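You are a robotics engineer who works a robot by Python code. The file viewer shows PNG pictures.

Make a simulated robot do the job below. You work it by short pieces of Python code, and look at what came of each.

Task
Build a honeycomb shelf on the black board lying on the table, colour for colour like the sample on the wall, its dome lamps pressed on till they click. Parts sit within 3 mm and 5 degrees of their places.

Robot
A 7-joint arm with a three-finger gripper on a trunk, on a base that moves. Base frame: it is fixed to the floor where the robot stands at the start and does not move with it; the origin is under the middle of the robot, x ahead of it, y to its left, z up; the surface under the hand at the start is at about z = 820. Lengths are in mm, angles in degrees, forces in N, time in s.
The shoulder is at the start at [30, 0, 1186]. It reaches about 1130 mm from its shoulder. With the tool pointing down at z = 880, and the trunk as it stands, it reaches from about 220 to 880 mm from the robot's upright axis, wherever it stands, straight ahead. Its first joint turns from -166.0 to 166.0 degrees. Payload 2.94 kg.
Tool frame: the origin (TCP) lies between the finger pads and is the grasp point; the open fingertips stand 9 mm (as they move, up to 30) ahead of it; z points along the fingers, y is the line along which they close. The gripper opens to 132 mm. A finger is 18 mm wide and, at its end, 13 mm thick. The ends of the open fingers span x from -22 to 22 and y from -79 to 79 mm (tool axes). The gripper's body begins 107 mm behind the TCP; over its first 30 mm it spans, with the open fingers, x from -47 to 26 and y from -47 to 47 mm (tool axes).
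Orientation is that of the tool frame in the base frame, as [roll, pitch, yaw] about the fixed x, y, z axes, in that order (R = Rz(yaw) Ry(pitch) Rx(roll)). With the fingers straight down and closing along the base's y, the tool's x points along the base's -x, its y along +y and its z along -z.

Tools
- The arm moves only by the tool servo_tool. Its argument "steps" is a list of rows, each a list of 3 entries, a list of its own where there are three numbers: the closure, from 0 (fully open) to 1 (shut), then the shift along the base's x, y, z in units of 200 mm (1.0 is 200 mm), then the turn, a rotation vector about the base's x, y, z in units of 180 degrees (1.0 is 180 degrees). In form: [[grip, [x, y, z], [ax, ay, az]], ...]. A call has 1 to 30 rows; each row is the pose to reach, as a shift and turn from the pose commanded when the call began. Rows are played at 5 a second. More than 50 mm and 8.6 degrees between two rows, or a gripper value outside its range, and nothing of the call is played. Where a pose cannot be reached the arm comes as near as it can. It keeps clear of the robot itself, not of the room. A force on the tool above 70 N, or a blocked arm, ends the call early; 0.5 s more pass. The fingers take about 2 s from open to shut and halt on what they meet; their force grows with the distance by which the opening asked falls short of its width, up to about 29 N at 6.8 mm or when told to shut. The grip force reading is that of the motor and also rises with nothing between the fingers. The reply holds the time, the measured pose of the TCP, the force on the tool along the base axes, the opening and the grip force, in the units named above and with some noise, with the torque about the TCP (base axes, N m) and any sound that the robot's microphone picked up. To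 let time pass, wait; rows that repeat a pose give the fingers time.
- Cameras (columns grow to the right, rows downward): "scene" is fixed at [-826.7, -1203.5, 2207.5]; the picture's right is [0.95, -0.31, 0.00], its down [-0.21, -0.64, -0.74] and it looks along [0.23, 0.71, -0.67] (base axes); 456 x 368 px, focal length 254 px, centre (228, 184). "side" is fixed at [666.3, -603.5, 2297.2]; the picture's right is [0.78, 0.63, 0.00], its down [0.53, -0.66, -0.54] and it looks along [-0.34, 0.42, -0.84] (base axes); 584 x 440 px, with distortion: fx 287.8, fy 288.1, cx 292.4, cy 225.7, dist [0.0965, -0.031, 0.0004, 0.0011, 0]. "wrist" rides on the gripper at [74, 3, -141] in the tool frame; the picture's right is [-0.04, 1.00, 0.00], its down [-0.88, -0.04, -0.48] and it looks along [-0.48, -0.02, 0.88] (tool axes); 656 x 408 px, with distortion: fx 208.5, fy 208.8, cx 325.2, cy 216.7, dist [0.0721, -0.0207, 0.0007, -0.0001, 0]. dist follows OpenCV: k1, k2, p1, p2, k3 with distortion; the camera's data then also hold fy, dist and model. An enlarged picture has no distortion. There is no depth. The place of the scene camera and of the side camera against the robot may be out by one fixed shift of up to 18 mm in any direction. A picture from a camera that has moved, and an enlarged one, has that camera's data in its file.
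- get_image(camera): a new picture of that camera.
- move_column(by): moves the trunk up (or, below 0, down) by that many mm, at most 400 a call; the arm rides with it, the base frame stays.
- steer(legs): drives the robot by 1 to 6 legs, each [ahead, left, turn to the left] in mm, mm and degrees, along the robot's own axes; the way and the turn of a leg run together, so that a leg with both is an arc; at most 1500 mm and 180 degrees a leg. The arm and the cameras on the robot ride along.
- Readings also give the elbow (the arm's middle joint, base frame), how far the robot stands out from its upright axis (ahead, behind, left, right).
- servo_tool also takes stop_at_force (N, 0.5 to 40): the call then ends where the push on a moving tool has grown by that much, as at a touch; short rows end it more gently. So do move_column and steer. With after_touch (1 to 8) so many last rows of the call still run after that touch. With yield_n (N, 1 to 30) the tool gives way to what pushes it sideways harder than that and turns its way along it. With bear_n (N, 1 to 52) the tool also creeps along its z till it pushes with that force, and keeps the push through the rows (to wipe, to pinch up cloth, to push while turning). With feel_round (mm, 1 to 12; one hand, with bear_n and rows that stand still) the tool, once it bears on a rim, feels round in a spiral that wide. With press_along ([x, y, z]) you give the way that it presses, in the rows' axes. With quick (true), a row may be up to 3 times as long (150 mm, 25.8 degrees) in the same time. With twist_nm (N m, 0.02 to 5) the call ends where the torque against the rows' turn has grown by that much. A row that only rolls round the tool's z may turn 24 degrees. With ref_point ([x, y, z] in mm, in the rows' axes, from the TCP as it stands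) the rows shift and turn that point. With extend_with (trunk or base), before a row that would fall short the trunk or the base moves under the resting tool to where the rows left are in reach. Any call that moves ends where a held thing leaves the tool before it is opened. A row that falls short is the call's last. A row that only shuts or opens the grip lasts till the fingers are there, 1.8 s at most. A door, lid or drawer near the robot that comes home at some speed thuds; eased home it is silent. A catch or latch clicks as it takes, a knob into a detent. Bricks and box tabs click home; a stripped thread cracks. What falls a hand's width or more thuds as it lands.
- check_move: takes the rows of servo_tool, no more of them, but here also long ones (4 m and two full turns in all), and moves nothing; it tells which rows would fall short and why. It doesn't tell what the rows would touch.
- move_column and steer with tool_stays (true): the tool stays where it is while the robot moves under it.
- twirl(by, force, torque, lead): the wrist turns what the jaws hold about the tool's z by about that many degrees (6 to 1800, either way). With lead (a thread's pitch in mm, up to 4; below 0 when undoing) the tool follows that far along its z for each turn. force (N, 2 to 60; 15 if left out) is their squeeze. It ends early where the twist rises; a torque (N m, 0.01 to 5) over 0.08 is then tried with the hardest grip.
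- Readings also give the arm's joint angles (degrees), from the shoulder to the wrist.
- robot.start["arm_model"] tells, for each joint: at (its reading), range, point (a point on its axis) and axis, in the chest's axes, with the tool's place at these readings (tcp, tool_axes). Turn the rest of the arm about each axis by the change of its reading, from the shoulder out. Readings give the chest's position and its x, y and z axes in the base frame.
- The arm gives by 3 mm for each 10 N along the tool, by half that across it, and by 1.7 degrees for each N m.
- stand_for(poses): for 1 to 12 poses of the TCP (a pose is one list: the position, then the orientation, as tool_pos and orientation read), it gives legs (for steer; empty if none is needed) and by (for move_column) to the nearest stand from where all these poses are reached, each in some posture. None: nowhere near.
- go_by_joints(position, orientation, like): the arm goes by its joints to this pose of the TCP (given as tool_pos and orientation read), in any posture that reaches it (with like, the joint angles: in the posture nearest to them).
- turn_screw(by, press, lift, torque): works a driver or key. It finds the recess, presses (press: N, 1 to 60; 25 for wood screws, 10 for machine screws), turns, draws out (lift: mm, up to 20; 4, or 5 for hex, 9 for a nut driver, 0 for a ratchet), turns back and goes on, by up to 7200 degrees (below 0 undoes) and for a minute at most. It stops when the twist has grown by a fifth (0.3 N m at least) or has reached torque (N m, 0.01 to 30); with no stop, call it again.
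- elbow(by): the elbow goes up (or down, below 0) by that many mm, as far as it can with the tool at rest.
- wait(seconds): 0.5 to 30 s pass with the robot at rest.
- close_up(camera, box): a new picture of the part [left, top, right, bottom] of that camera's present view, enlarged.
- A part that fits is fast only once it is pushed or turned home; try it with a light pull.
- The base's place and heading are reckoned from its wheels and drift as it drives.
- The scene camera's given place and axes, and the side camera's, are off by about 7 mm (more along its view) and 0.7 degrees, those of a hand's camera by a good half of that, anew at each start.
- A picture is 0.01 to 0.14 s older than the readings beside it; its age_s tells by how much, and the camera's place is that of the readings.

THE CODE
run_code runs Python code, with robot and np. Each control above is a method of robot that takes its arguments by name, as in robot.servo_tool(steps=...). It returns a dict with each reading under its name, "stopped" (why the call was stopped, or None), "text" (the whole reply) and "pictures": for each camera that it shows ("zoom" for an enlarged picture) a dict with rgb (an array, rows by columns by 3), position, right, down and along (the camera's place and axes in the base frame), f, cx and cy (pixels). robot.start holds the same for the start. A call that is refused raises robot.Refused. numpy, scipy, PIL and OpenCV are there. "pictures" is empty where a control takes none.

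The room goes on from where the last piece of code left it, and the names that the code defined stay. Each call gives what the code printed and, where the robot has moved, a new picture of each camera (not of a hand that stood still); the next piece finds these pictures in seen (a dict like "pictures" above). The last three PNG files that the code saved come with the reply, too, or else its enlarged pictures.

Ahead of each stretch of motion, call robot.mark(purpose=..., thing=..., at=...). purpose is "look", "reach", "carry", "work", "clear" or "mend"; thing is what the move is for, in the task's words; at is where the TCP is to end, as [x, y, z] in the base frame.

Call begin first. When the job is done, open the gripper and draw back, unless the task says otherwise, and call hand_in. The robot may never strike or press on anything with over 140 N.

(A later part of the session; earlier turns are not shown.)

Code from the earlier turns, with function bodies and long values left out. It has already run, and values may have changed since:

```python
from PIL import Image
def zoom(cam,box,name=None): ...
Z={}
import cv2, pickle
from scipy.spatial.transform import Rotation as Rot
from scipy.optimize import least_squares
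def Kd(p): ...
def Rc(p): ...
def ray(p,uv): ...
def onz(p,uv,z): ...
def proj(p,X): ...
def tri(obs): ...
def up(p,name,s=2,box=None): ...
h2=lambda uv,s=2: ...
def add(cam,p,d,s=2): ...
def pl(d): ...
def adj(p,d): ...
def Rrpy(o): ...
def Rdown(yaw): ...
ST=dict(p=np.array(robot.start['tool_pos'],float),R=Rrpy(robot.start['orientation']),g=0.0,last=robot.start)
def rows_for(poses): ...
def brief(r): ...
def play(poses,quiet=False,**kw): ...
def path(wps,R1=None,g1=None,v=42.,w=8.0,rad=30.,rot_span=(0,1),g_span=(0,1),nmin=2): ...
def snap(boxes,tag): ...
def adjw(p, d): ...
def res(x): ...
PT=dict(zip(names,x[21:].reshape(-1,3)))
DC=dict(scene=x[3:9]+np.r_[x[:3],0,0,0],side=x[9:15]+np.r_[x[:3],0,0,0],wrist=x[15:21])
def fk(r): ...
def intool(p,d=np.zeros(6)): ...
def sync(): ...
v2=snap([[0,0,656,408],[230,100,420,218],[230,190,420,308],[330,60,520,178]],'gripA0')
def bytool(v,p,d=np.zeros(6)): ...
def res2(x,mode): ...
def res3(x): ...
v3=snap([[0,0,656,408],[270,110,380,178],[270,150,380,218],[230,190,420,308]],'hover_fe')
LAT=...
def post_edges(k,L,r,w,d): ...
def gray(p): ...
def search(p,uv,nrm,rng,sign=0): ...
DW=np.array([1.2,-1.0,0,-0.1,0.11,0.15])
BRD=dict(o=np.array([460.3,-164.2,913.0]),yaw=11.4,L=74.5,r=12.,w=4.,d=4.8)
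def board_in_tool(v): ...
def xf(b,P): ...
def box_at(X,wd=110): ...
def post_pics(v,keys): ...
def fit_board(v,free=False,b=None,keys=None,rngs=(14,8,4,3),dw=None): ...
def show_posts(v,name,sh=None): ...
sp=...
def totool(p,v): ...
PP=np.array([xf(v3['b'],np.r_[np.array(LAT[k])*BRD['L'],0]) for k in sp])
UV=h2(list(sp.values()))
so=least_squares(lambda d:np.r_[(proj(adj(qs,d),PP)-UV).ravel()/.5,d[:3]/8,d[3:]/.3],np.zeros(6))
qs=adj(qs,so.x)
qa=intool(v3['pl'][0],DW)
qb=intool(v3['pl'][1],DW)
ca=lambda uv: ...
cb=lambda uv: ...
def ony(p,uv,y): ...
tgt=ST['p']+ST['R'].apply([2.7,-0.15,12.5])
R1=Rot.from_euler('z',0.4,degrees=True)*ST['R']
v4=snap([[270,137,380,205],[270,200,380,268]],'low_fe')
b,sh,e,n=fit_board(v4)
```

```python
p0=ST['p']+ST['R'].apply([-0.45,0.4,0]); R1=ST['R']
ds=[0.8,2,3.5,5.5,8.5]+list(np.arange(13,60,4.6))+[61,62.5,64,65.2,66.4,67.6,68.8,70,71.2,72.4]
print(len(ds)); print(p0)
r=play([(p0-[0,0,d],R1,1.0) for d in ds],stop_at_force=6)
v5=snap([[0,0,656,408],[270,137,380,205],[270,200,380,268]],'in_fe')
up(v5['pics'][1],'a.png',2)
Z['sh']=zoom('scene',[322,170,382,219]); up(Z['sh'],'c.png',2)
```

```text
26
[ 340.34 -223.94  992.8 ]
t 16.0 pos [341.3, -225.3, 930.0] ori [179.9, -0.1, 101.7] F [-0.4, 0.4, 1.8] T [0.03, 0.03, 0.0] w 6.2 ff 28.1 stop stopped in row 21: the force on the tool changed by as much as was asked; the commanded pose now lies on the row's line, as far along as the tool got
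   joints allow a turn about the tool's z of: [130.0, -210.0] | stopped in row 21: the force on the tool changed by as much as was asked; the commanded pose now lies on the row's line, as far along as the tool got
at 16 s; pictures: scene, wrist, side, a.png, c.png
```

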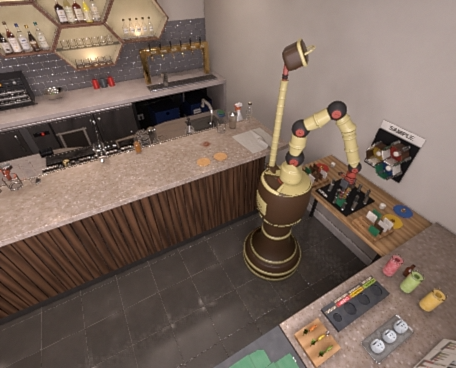

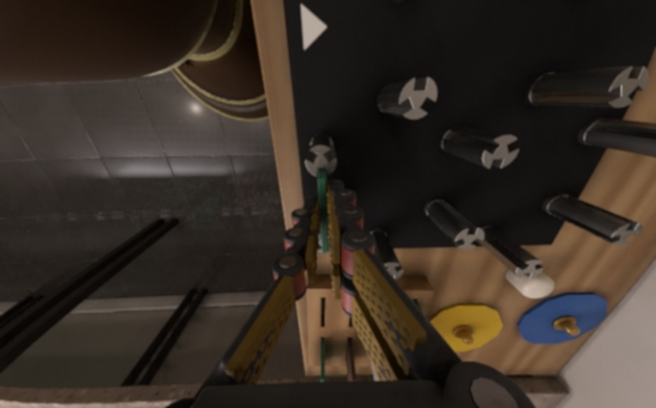

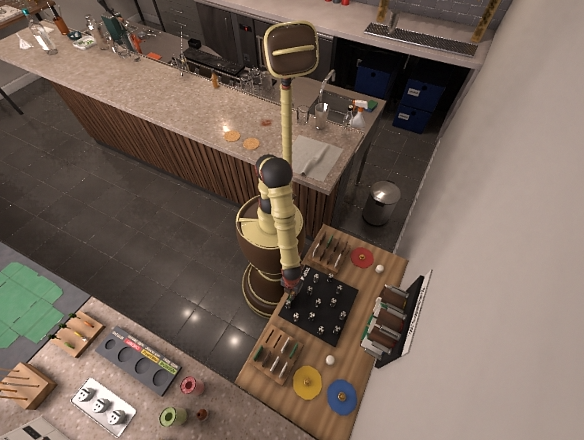

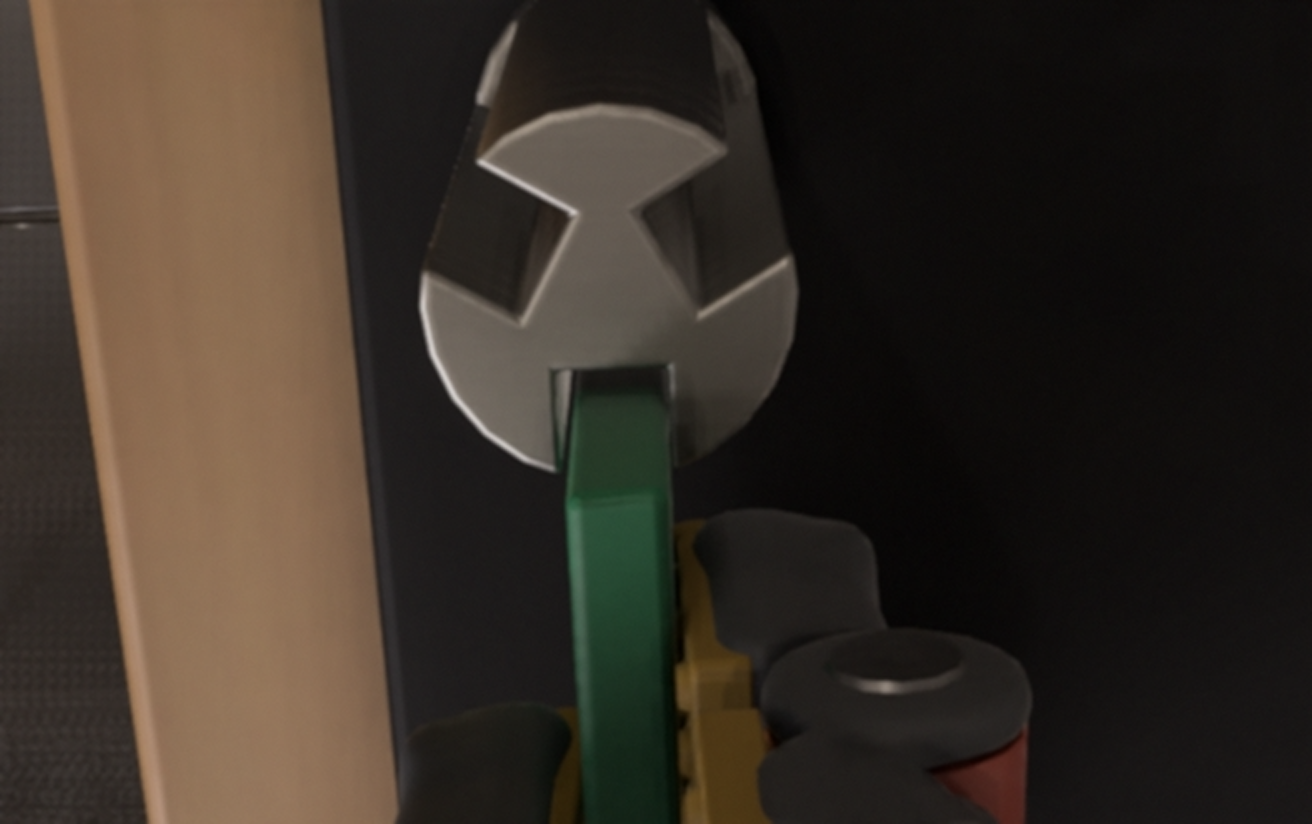

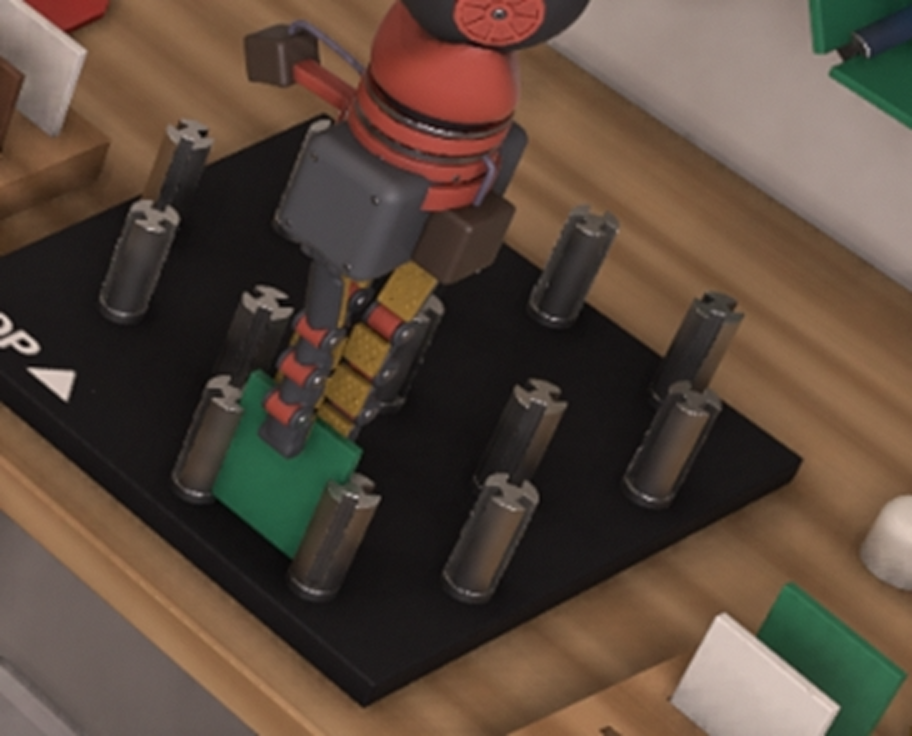

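```python
post_pics(v5,'edgj'); b,sh,e,n=fit_board(v5); print(e,n,[xf(b,np.r_[np.array(LAT[k])*BRD['L'],0]) for k in 'ef'])
Z['sd2']=zoom('side',[350,275,447,348]); Z['sd3']=zoom('side',[350,305,447,378])
Rb=Rot.from_euler('z',BRD['yaw'],degrees=True)
cb_={k:Rb.inv().apply(PT[k]-PT['g']) for k in('C1','C2','C3','C4')}; print(cb_)
# sample frame: u=up, v=left, n=out of the wall
vv=PT['S1']-PT['S2']; vv[2]=0; vv/=np.linalg.norm(vv); uu=np.array([0,0,1.]); nn=np.cross(uu,vv); RS=np.c_[uu,vv,nn]
oS=np.mean([PT['S1']-RS@cb_['C2'],PT['S2']-RS@cb_['C3'],PT['S3']-RS@cb_['C4']],0); print(oS,nn)
def draw(p,segs,name,s=2,col=(255,0,0)):
    im=cv2.resize(p['rgb'],None,fx=s,fy=s,interpolation=cv2.INTER_CUBIC)
    for sg in segs:
        uv=(proj(p,sg)+.5)*s-.5; cv2.polylines(im,[np.int32(uv*16)],False,col,1,cv2.LINE_AA,4)
    Image.fromarray(im).save(name)
def model(o,R,walls):
    segs=[]; th=np.linspace(0,2*np.pi,25)
    for k in set(''.join(walls)): segs.append(o+(np.c_[np.cos(th),np.sin(th),0*th]*11.9+np.r_[np.array(LAT[k])*74.5,0])@R.T)
    for w_ in walls:
        a,b_=[np.r_[np.array(LAT[k])*74.5,0] for k in w_]; m=(a+b_)/2; d=(b_-a)/74.5*31.9; z=np.array([0,0,1.])
        segs.append(o+np.array([m-d+20*z,m+d+20*z,m+d-60*z,m-d-60*z,m-d+20*z])@R.T)
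    return segs
draw(adj(Z['sd3'],DC['side']),model(oS,RS,['im','lm','jk','ch']),'a.png')
```

```text
0.4009238975342252 237 [array([36.09, -0.2 , 17.28]), array([-38.41,  -0.62,  17.13])]
{'C1': array([-151.58,  172.79,  -66.84]), 'C2': array([155.07, 171.72, -66.19]), 'C3': array([ 153.92, -135.44,  -66.18]), 'C4': array([-152.77, -135.35,  -68.72])}
[ 715.09 -131.36 1119.29] [-0.98 -0.2   0.  ]
at 16 s; pictures: a.png
```

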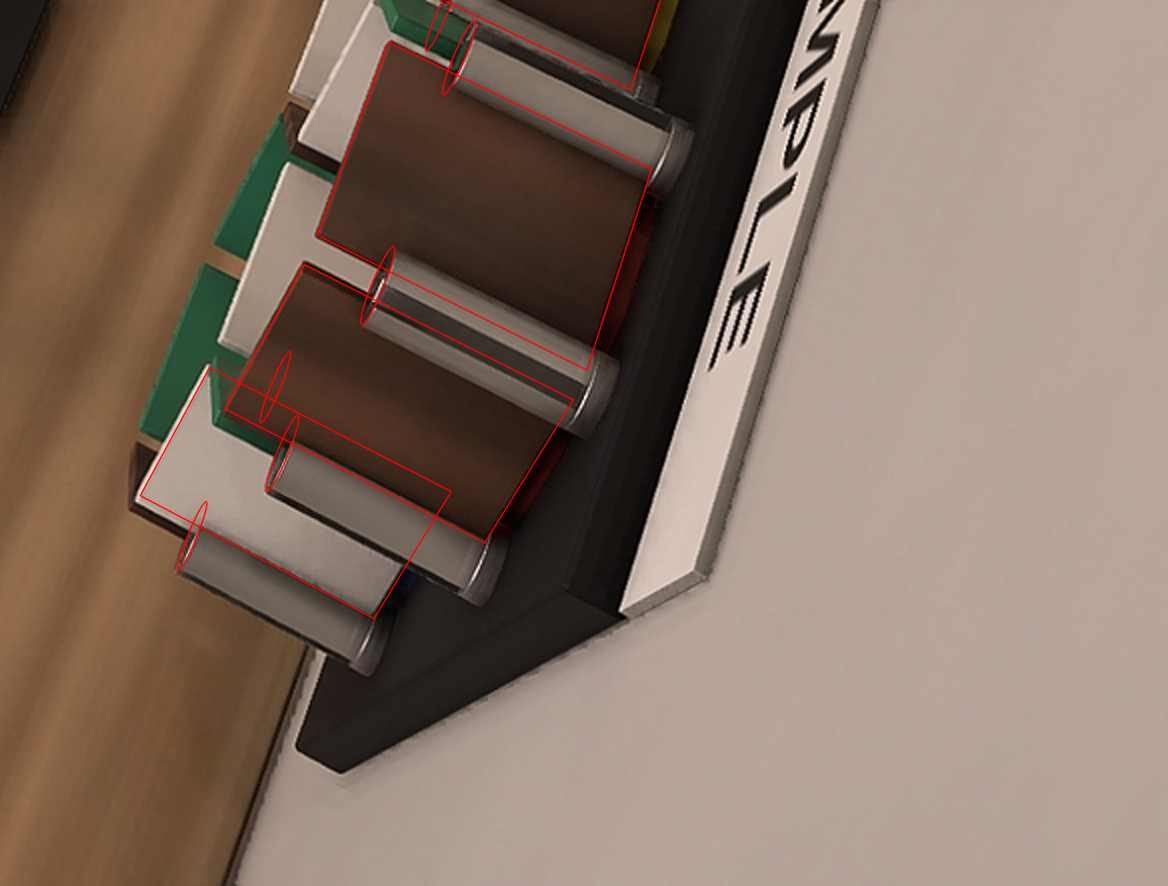

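```python
def discinfo(p,uv,z):
    V=onz(p,h2(uv),z)[:,:2]; c=V.mean(0); print('centre',c)
    for i in range(len(V)):
        a,b_=V[i],V[(i+1)%len(V)]; d=b_-a; l=np.linalg.norm(d); n=np.array([d[1],-d[0]])/l; ap=(a-c)@n; n=n*np.sign(ap)
        print('  len %.1f apothem %.1f dir %.1f'%(l,abs(ap),np.degrees(np.arctan2(n[1],n[0]))%60),end=';' if i%3<2 else '\n')
    return c
q=adj(Z['discs'],DC['side'])
discinfo(q,[(332,239),(403,237),(499,289),(535,354),(545,472),(514,545),(426,609),(357,611),(257,552),(221,485),(217,371),(250,297)],837)
discinfo(q,[(721,386),(789,385),(887,441),(928,510),(944,633),(919,706),(833,771),(762,775),(657,716),(616,644),(605,523),(633,450)],837)
q=adj(Z['rackB'],DC['side'])
discinfo(q,[(757,394),(813,391),(897,411),(932,461),(951,538),(932,588),(866,634),(808,638),(726,604),(689,559),(672,487),(692,437)],837)
print(PT['py'],PT['pb'],PT['pr'])
```

```text
centre [ 624.   -459.36]
  len 28.0 apothem 63.5 dir 10.6;  len 41.4 apothem 61.9 dir 42.5;  len 26.2 apothem 64.0 dir 8.7
  len 40.3 apothem 61.8 dir 41.6;  len 27.5 apothem 63.6 dir 11.0;  len 39.8 apothem 61.9 dir 40.7
  len 25.8 apothem 63.4 dir 10.6;  len 41.9 apothem 61.2 dir 41.9;  len 26.0 apothem 63.6 dir 10.5
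  len 38.8 apothem 61.8 dir 41.3;  len 28.9 apothem 63.3 dir 12.6;  len 38.5 apothem 62.3 dir 41.6
centre [ 770.89 -407.03]
  len 26.3 apothem 63.7 dir 9.9;  len 40.6 apothem 61.7 dir 41.0;  len 26.6 apothem 63.1 dir 8.6
  len 40.2 apothem 61.0 dir 41.1;  len 26.1 apothem 63.3 dir 11.9;  len 39.4 apothem 61.4 dir 40.1
  len 26.1 apothem 62.8 dir 11.9;  len 41.4 apothem 61.3 dir 42.8;  len 26.6 apothem 63.6 dir 10.0
  len 39.4 apothem 61.8 dir 41.5;  len 27.3 apothem 63.7 dir 12.5;  len 41.6 apothem 61.9 dir 40.8
centre [492.63 219.15]
  len 26.8 apothem 62.4 dir 12.6;  len 39.8 apothem 63.2 dir 53.5;  len 29.4 apothem 65.3 dir 4.6
  len 40.1 apothem 61.7 dir 43.2;  len 28.3 apothem 62.6 dir 12.8;  len 40.6 apothem 61.1 dir 43.6
  len 26.7 apothem 63.6 dir 13.4;  len 39.2 apothem 62.4 dir 43.5;  len 26.9 apothem 63.6 dir 11.5
  len 37.3 apothem 61.8 dir 45.0;  len 29.0 apothem 62.6 dir 14.1;  len 40.5 apothem 60.6 dir 43.7
[ 623.02 -458.33  853.15] [ 770.57 -406.39  853.88] [492.54 218.36 855.49]
at 16 s; pictures: none, as the robot has not moved
```

```python
def world_of(v):
    # tool pose in the board-based world, from the post fit
    Rt=Rot.from_euler('z',BRD['yaw'],degrees=True)*Rot.from_rotvec(v['b'][3:]).inv(); return BRD['o']-Rt.apply(v['b'][:3]),Rt
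for v in (v3,v4,v5):
    p_,R_=world_of(v); print(p_,R_.as_euler('xyz',degrees=True),v['p'],v['R'].as_euler('xyz',degrees=True))
def towrld(q,p_,R_):
    q=dict(q); q['position']=p_+R_.apply(q['position'])
    for k in('right','down','along'): q[k]=R_.apply(q[k])
    return q
v5['dy']=zoom('wrist',[410,295,520,363]); v5['db']=zoom('wrist',[505,280,625,355]); v5['lamp']=zoom('wrist',[475,245,585,313])
up(v5['dy'],'a.png',2); up(v5['db'],'b.png',2); up(v2['pics'][0],'c.png',4,box=[440,80,656,290])
```

```text
[ 341.17 -227.16 1004.97] [179.84  -0.02 101.24] [ 340.5 -226.2 1005.3] [179.9   0.  101.1]
[ 339.93 -224.01  992.16] [179.78   0.02 101.72] [ 340.8 -224.   992.3] [179.9  -0.1 101.7]
[ 341.27 -225.05  930.21] [179.77  -0.11 101.72] [ 341.3 -225.3  930. ] [179.9  -0.1 101.7]
at 16 s; pictures: a.png, b.png, c.png
```

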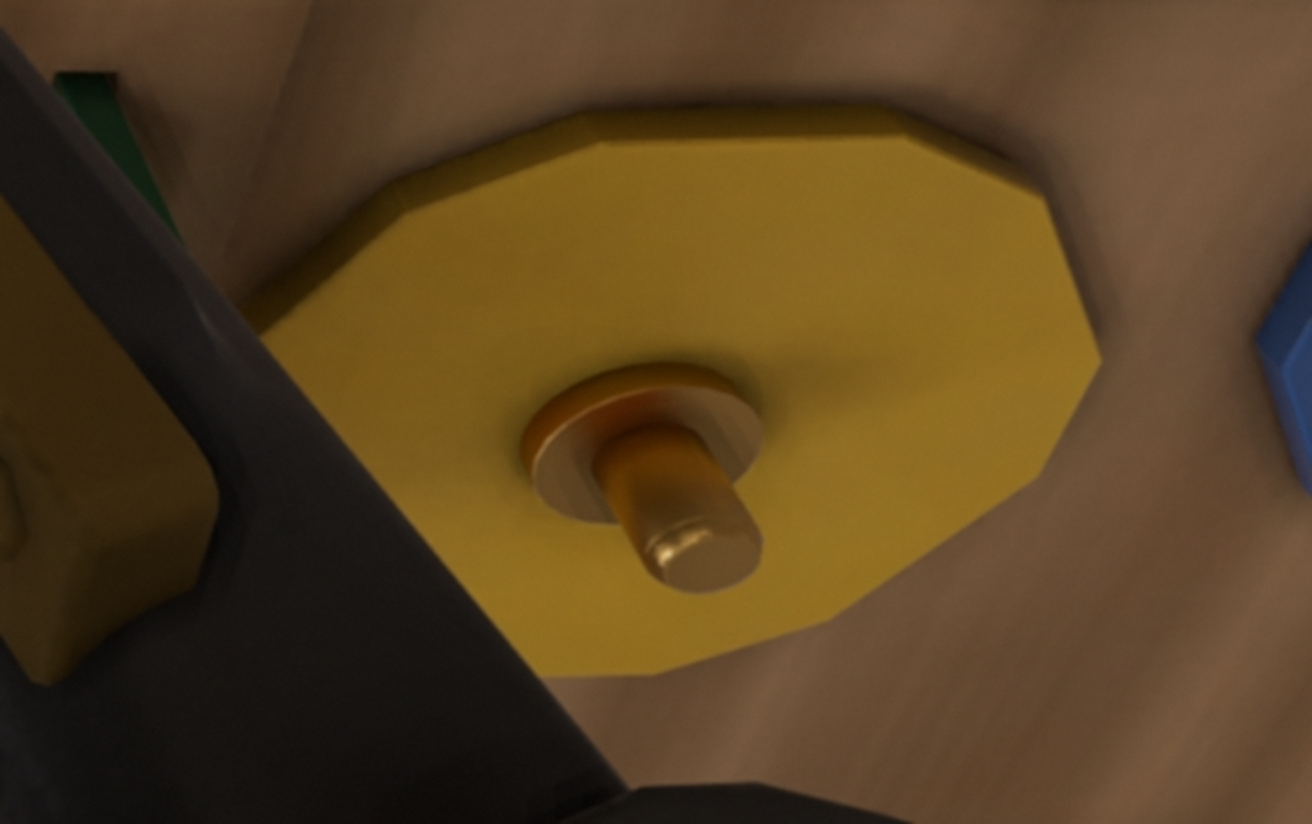

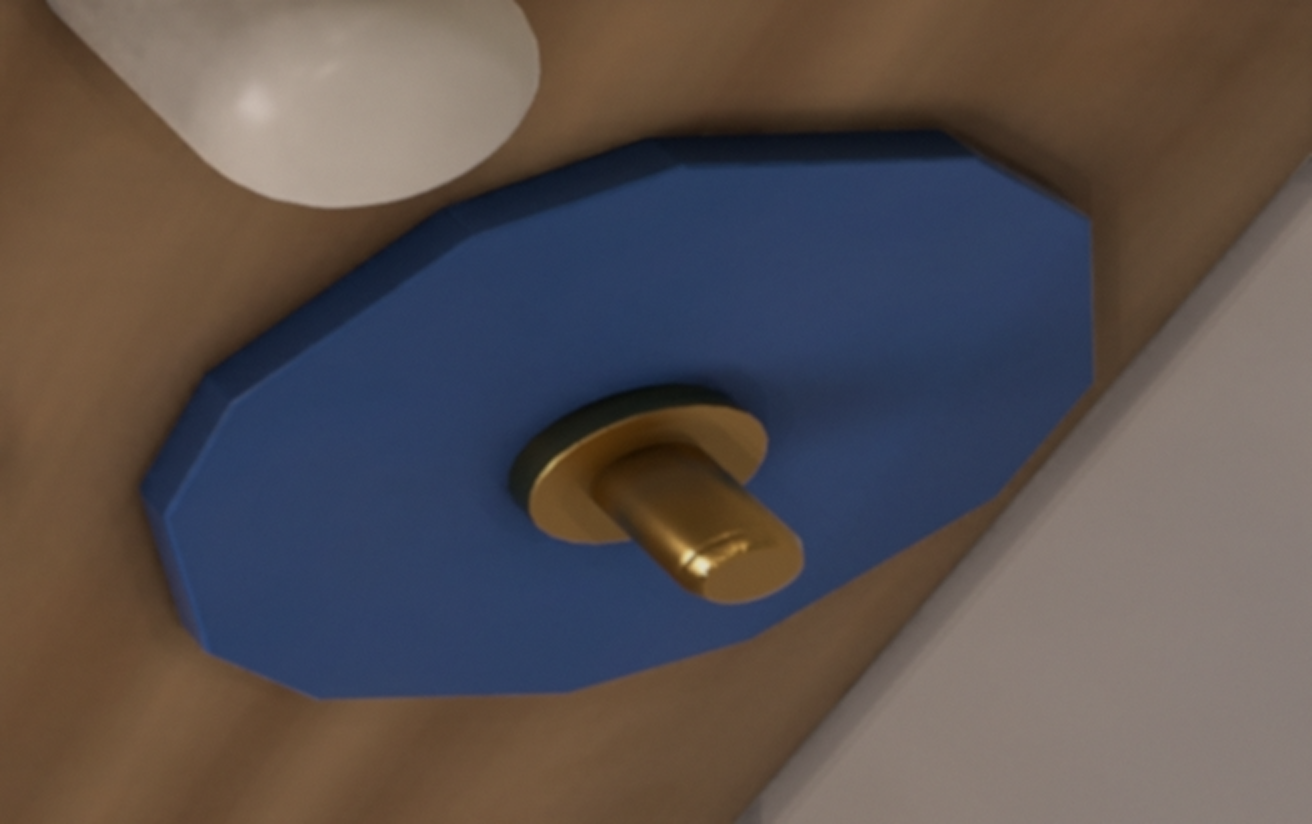

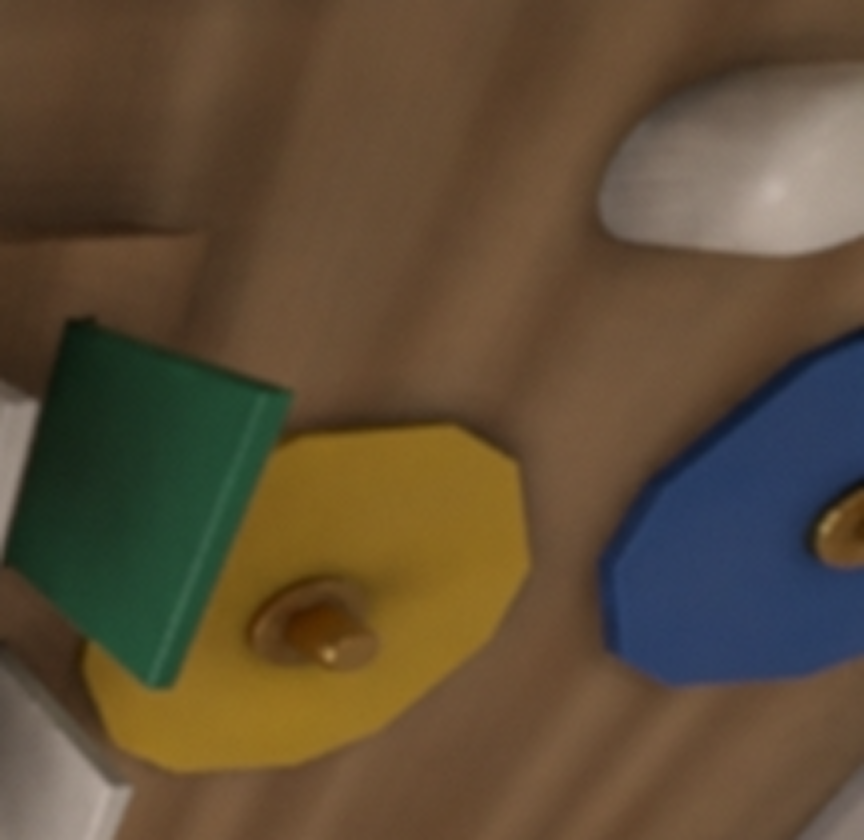

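```python
DSC=dict(aL=61.6,aS=63.45,t=5.,rc=16.,hc=3.,rp=7.,hp=20.)
def disc_verts(aL,aS):
    V=[]
    for i in range(12):
        a0,a1=np.radians(30*i),np.radians(30*i+30); d0,d1=(aS,aL) if i%2==0 else (aL,aS)
        V.append(np.linalg.solve([[np.cos(a0),np.sin(a0)],[np.cos(a1),np.sin(a1)]],[d0,d1]))
    return np.array(V)   # frame: short side's normal along +x, z=0 on the top face
def circ(r,z,n=24,a0=0,a1=2*np.pi):
    th=np.linspace(a0,a1,n,endpoint=False); return np.c_[r*np.cos(th),r*np.sin(th),0*th+z],np.c_[-np.sin(th),np.cos(th),0*th]
def disc_outline(aL,aS,z=0,n=6):
    V=disc_verts(aL,aS); P=[];T=[]
    for i in range(12):
        a,b_=V[i-1],V[i]
        for t in np.linspace(.12,.88,n): P.append(a+(b_-a)*t);T.append((b_-a)/np.linalg.norm(b_-a))
    return np.c_[P,np.full(len(P),z)],np.c_[T,np.zeros(len(P))]
def edgefit(cams,model,x0,prior=None,rngs=(14,8,4,3),xs=None):
    """model(x,i)->(P,T,mask) in the cameras' frame"""
    x=np.array(x0,float)
    for rng in rngs:
        M=[]
        for i,q in enumerate(cams):
            P,T,mk=model(x,i); uv=proj(q,P); tg=proj(q,P+.1*T)-uv; tg/=np.linalg.norm(tg,axis=1,keepdims=True); n=np.c_[-tg[:,1],tg[:,0]]
            t,ok=search(q,uv,n,rng); M.append((uv+t[:,None]*n,n,ok&mk))
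        def f(z):
            r=[((proj(q,model(z,i)[0])-M[i][0])*M[i][1]).sum(1)[M[i][2]] for i,q in enumerate(cams)]
            return np.concatenate(r)
        fs=max(rng/5,.5)
        def g(z):
            r=f(z); r=np.sign(r)*fs*np.sqrt(np.log1p((r/fs)**2))
            return np.r_[r,prior(z)] if prior else r
        so=least_squares(g,x,x_scale=xs if xs is not None else 1.); x=so.x
    r=f(x); return x,float(np.median(np.abs(r))),int((np.abs(r)<1).sum()),len(r)
def dots(q,P,name=None,s=2):
    im=cv2.resize(q['rgb'],None,fx=s,fy=s,interpolation=cv2.INTER_CUBIC)
    for u in (proj(q,P)+.5)*s-.5:
        if np.all(np.abs(u)<5000): cv2.circle(im,(int(u[0]*16),int(u[1]*16)),20,(255,0,0),-1,cv2.LINE_AA,4)
    if name: Image.fromarray(im).save(name)
    return im
p5,R5=world_of(v5)
for key,c0,nm in(('dy',(623,-461),'a.png'),('db',(770,-409),'b.png')):
    q=towrld(intool(v5[key],DW),p5,R5)
    c=onz(q,h2((648,455) if key=='dy' else (648,473)),838.5)[0]
    def mdl(x,i):
        R=Rot.from_euler('z',x[3],degrees=True); o=x[:3]; cd=R.inv().apply(q['position']-o)
        P,T=disc_outline(DSC['aL'],DSC['aS']); P2,T2=disc_outline(DSC['aL'],DSC['aS'],-x[4]); m2=(np.c_[T2[:,1],-T2[:,0]]@cd[:2])>0.5*np.linalg.norm(cd[:2])
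        P3,T3=circ(x[5],x[6],36); P4,T4=circ(x[5],0,36); m4=P4[:,:2]@cd[:2]>0.3*x[5]*np.linalg.norm(cd[:2]); P5,T5=circ(x[7]-.5,x[8]-.3,24); m5=P5[:,:2]@cd[:2]<-0.2*x[7]*np.linalg.norm(cd[:2])
        u=np.array([-cd[1],cd[0],0])/np.linalg.norm(cd[:2]); P6=np.array([sg*u*x[7]+[0,0,z] for sg in(1,-1) for z in np.linspace(7,16,6)]); T6=np.tile([0,0,1.],(12,1))
        return R.apply(np.r_[P,P2,P3,P4,P5,P6])+o,R.apply(np.r_[T,T2,T3,T4,T5,T6]),np.r_[np.ones(len(P),bool),m2,np.ones(36,bool),m4,m5,np.ones(12,bool)]
    xx,e,n1,n=edgefit([q],mdl,[c[0],c[1],835.5,11.4,5,15.5,3,7,20],rngs=(8,6,4,3)); print(key,xx,e,n1,n)
    P,T,mk=mdl(xx,0); dots(q,P[mk],nm)
```

```text
dy [ 621.57 -459.64  835.46   10.69    5.75   15.78    4.06    7.84   19.81] 0.45154024065036635 112 128
db [ 766.65 -406.93  836.08   11.12    5.15   15.91    4.24    7.79   20.11] 0.3637115203609231 127 164
at 16 s; pictures: a.png, b.png
```

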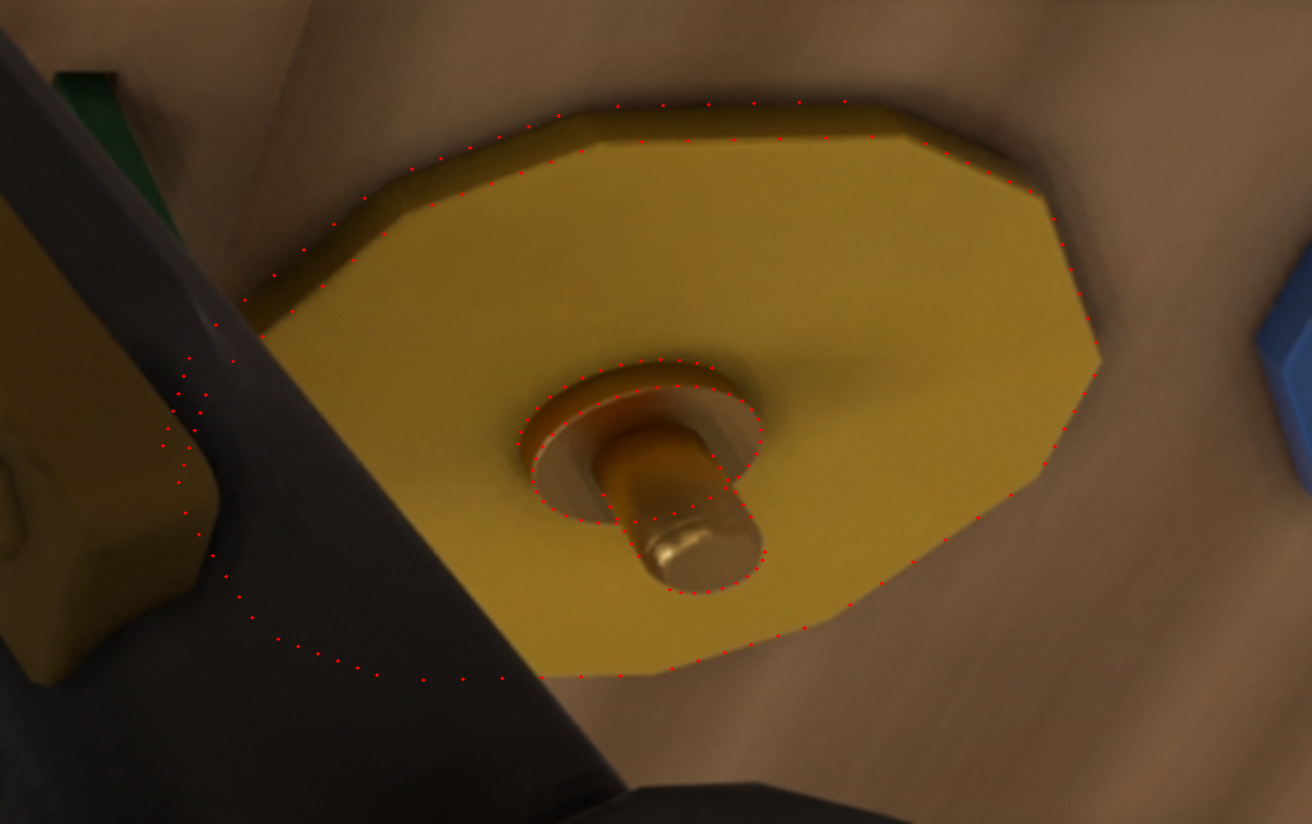

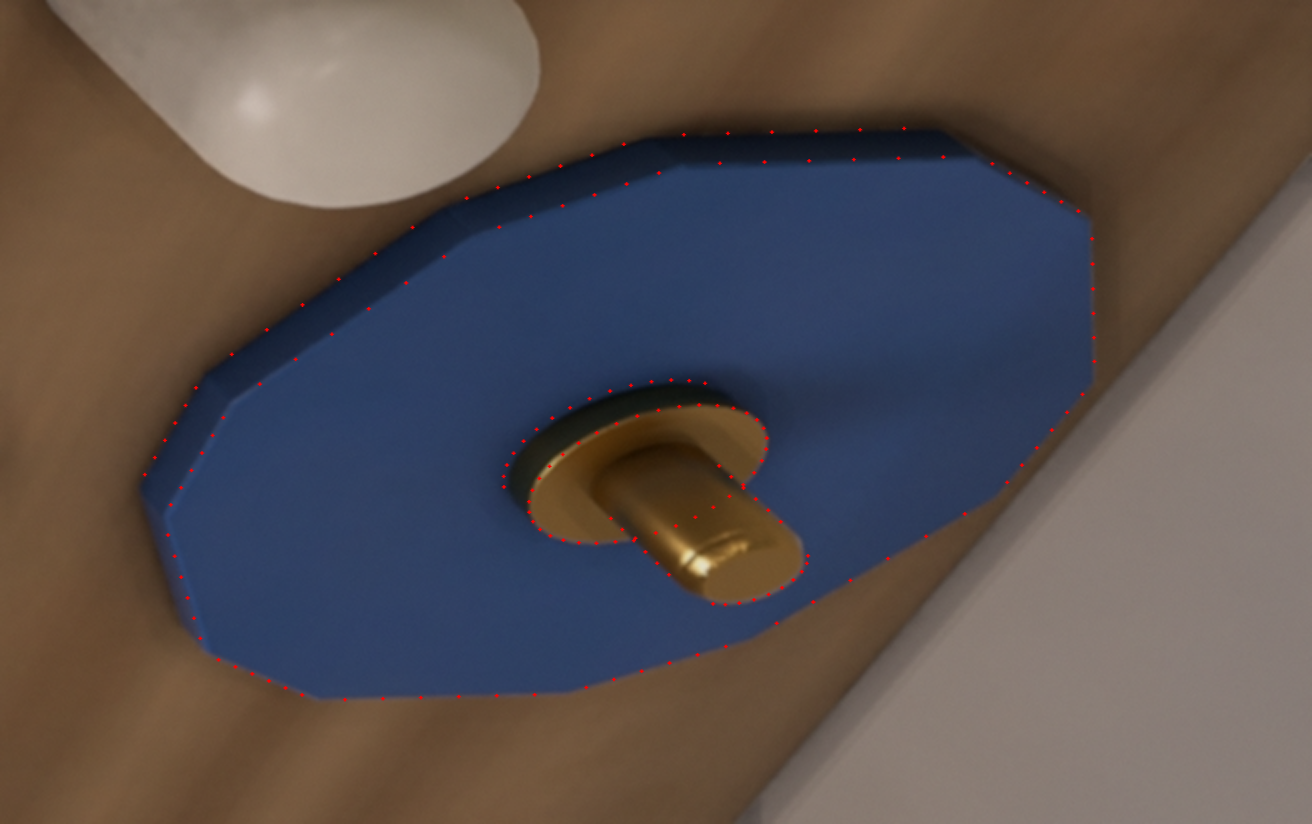

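```python
DSC.update(t=5.,rc=15.9,hc=3.8,rp=7.9,hp=20.)
ST['p']=np.r_[p0[:2],930.0]; ST['R']=R1
robot.mark(purpose='clear',thing='green wall plate',at=[340,-224,985])
pc=ST['p'].copy()
r=play([(pc,R1,0.86)],quiet=True)
robot.mark(purpose='reach',thing='yellow back panel',at=[622,-459.6,861])
r=play(path([pc+[0,0,62],(622,-459.6,985),(622,-459.6,897)],Rdown(101.0),0.73,rad=50,g_span=(0.02,0.7)))
v6=snap([[0,0,656,408],[215,110,435,247],[270,150,380,218]],'preY')
up(v6['pics'][0],'a.png',2); up(v6['pics'][1],'b.png',2)
Z['sh']=zoom('side',[270,275,350,335]); up(Z['sh'],'c.png',2)
```

```text
t 20.4 pos [622.3, -460.3, 898.4] ori [179.9, -0.1, 101.4] F [0.6, 0.1, 0.0] T [0.03, 0.01, -0.02] w 35.2 ff 0.1 stop None
   joints allow a turn about the tool's z of: [130.0, -210.0]
at 20 s; pictures: scene, wrist, side, a.png, b.png, c.png
```

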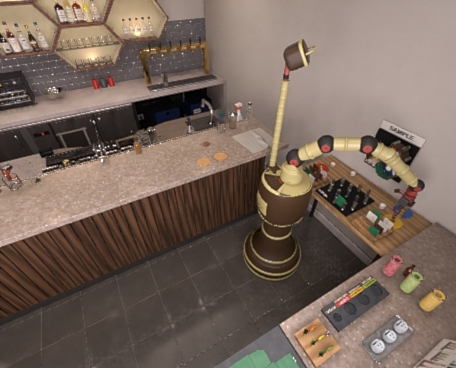

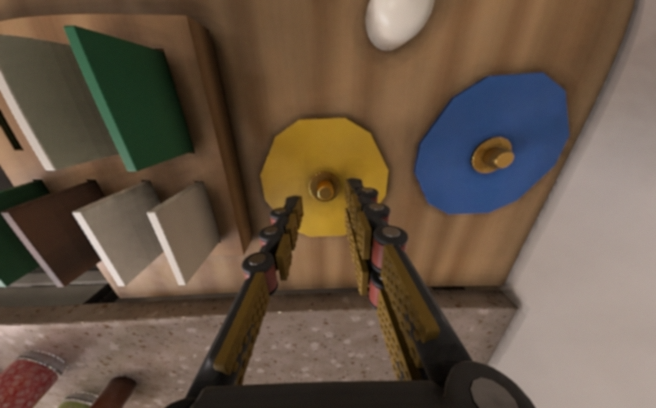

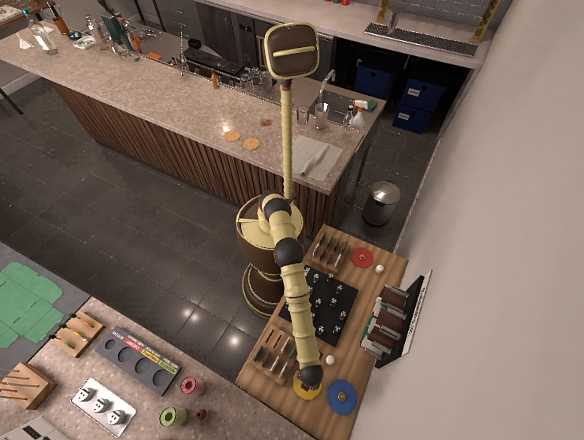

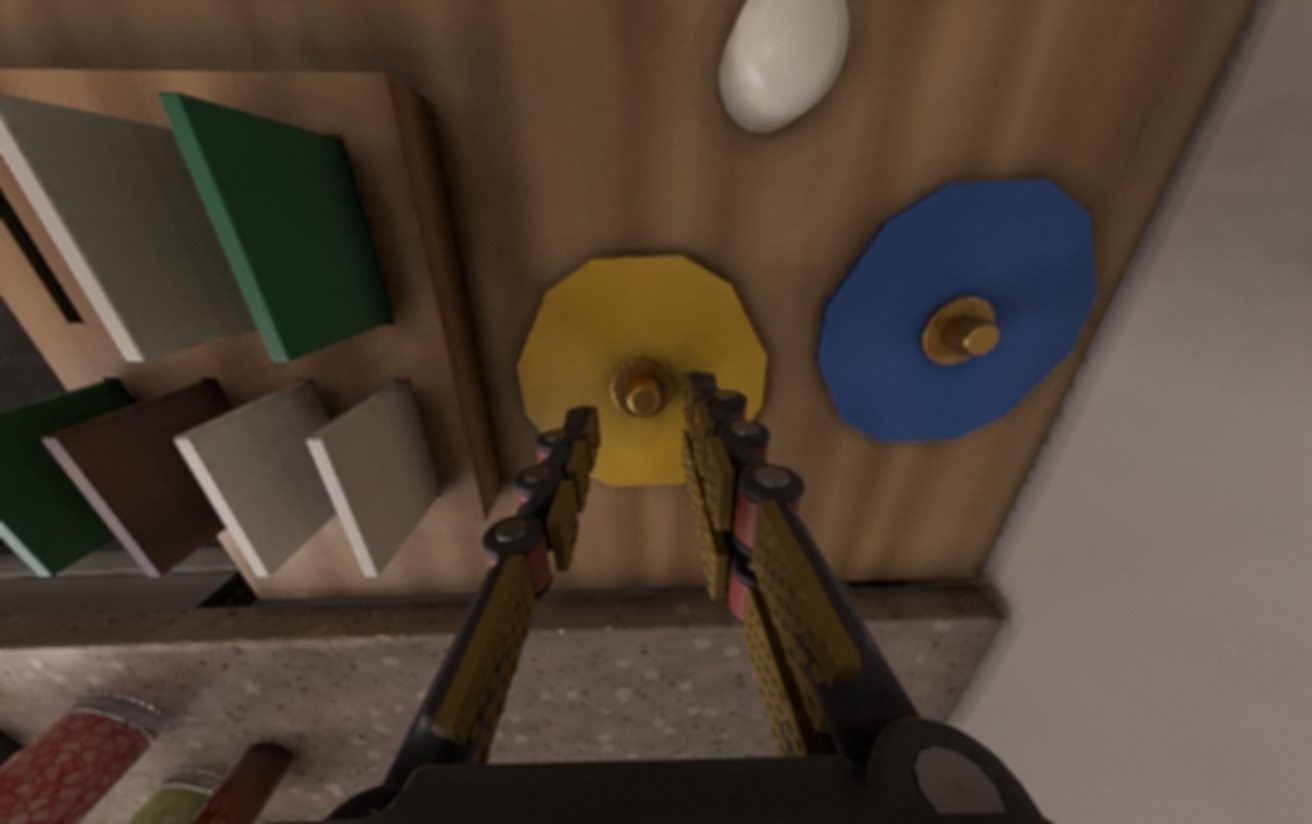

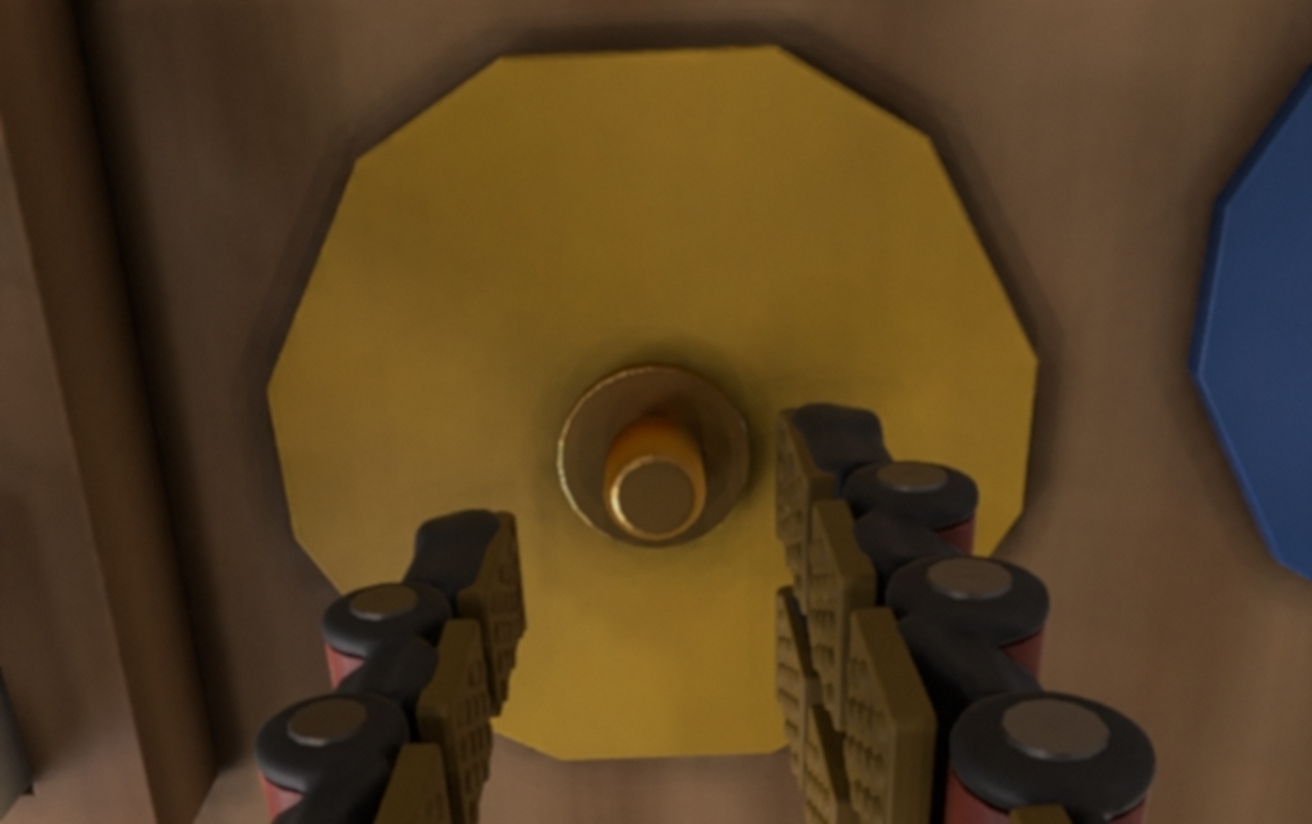

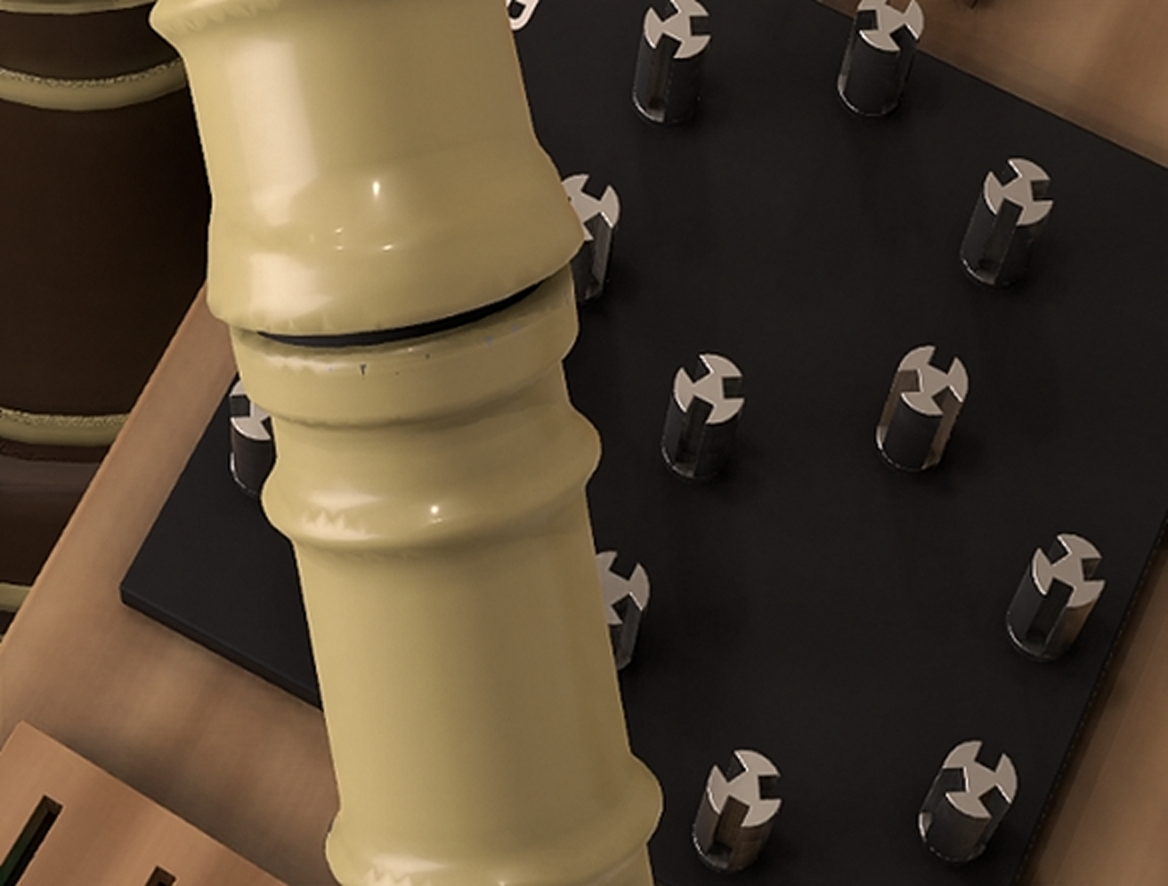

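```python
def hand_boxes(w):
    h=w/2
    return [((-11,11),(-h-16,-h+1),(0,21)),((-12,12),(-h-27,-h+1),(-62,4)),((-24,24),(h-1,h+16),(0,21)),((-25,25),(h-1,h+27),(-62,4)),
            ((-12,12),(-max(h+27,45),-h),(-110,-50)),((-25,25),(h,max(h+27,45)),(-110,-50)),((-50,28),(-55,55),(-140,-105))]
def visible(P,boxes,cam=None):
    c=intool(robot.start['pictures']['wrist'],DW)['position'] if cam is None else cam
    ok=np.ones(len(P),bool); D=P-c; D=np.where(np.abs(D)<1e-9,1e-9,D)
    for bx in boxes:
        bx=np.array(bx,float); t0=(bx[:,0]-c)/D; t1=(bx[:,1]-c)/D
        tn=np.minimum(t0,t1).max(1); tf=np.maximum(t0,t1).min(1); ok&=~((tn<tf)&(tn<0.995)&(tf>0))
    return ok
def disc_pose0(v,c,yaw):
    return np.r_[v['R'].inv().apply(np.array(c)-v['p']),(v['R'].inv()*Rot.from_euler('z',yaw,degrees=True)).as_rotvec()]
def fit_disc(v,pics,x0,rngs=(14,8,4,3),shape=False,tiltsd=1.0,name=None,zsd=5):
    cams=[intool(p,DW) for p in pics]; bx=hand_boxes(v['w']); R0=Rot.from_rotvec(x0[3:6])
    def mdl(x,i):
        R=R0*Rot.from_rotvec(np.radians(x[3:6])); P,T=disc_outline(DSC['aL'],DSC['aS']+(x[6] if shape else 0),n=8); P=R.apply(P)+x[:3]
        return P,R.apply(T),visible(P,bx)
    pr=lambda x:np.r_[x[3:5]/tiltsd*.5,(x[2]-x0[2])/zsd*.5]
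    x,e,n1,n=edgefit(cams,mdl,np.r_[x0[:3],0,0,0,[0.] if shape else []],prior=pr,rngs=rngs)
    if name: P,T,mk=mdl(x,0); dots(cams[0],P[mk],name)
    R=R0*Rot.from_rotvec(np.radians(x[3:6])); print('disc in hand',x[:3],'d_rot',x[3:],'res %.2f'%e,n1,n)
    return np.r_[x[:3],R.as_rotvec()]
dy=fit_disc(v6,[v6['pics'][1]],disc_pose0(v6,(622,-459.6,835.5),11.0),shape=True,name='a.png')
print(v6['p']+v6['R'].apply(dy[:3]),(v6['R']*Rot.from_rotvec(dy[3:])).as_euler('xyz',degrees=True))
v6['db']=zoom('wrist',[385,65,640,224])
db=fit_disc(v6,[v6['db']],disc_pose0(v6,(768,-407,835.5),11.2),shape=True,name='b.png')
print(v6['p']+v6['R'].apply(db[:3]),(v6['R']*Rot.from_rotvec(db[3:])).as_euler('xyz',degrees=True))
q=intool(v6['pics'][1],DW)
for z in(17,19,21): print(z,onz(q,h2([(779,411),(513,513),(778,589),(777,517),(525,628)]),z)[:,:2].ravel())
```

```text
disc in hand [ 0.25  0.91 63.26] d_rot [-0.35  0.26 -0.   -0.01] res 0.06 62 62
[ 623.23 -459.75  835.15] [-0.35  0.26 10.99]
disc in hand [ 22.61 154.01  63.19] d_rot [ 0.1  -0.08  0.09 -0.06] res 0.15 93 96
[ 768.89 -407.56  835.52] [ 0.1  -0.08 11.29]
17 [ 21.95  18.07   9.31 -17.55  -3.64  18.01   7.16  17.85  -8.19 -17.56]
19 [ 21.28  18.25   8.47 -17.83  -4.64  18.18   6.3   18.02  -9.24 -17.84]
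21 [ 20.6   18.42   7.64 -18.1   -5.64  18.36   5.45  18.19 -10.3  -18.12]
at 20 s; pictures: a.png, b.png
```

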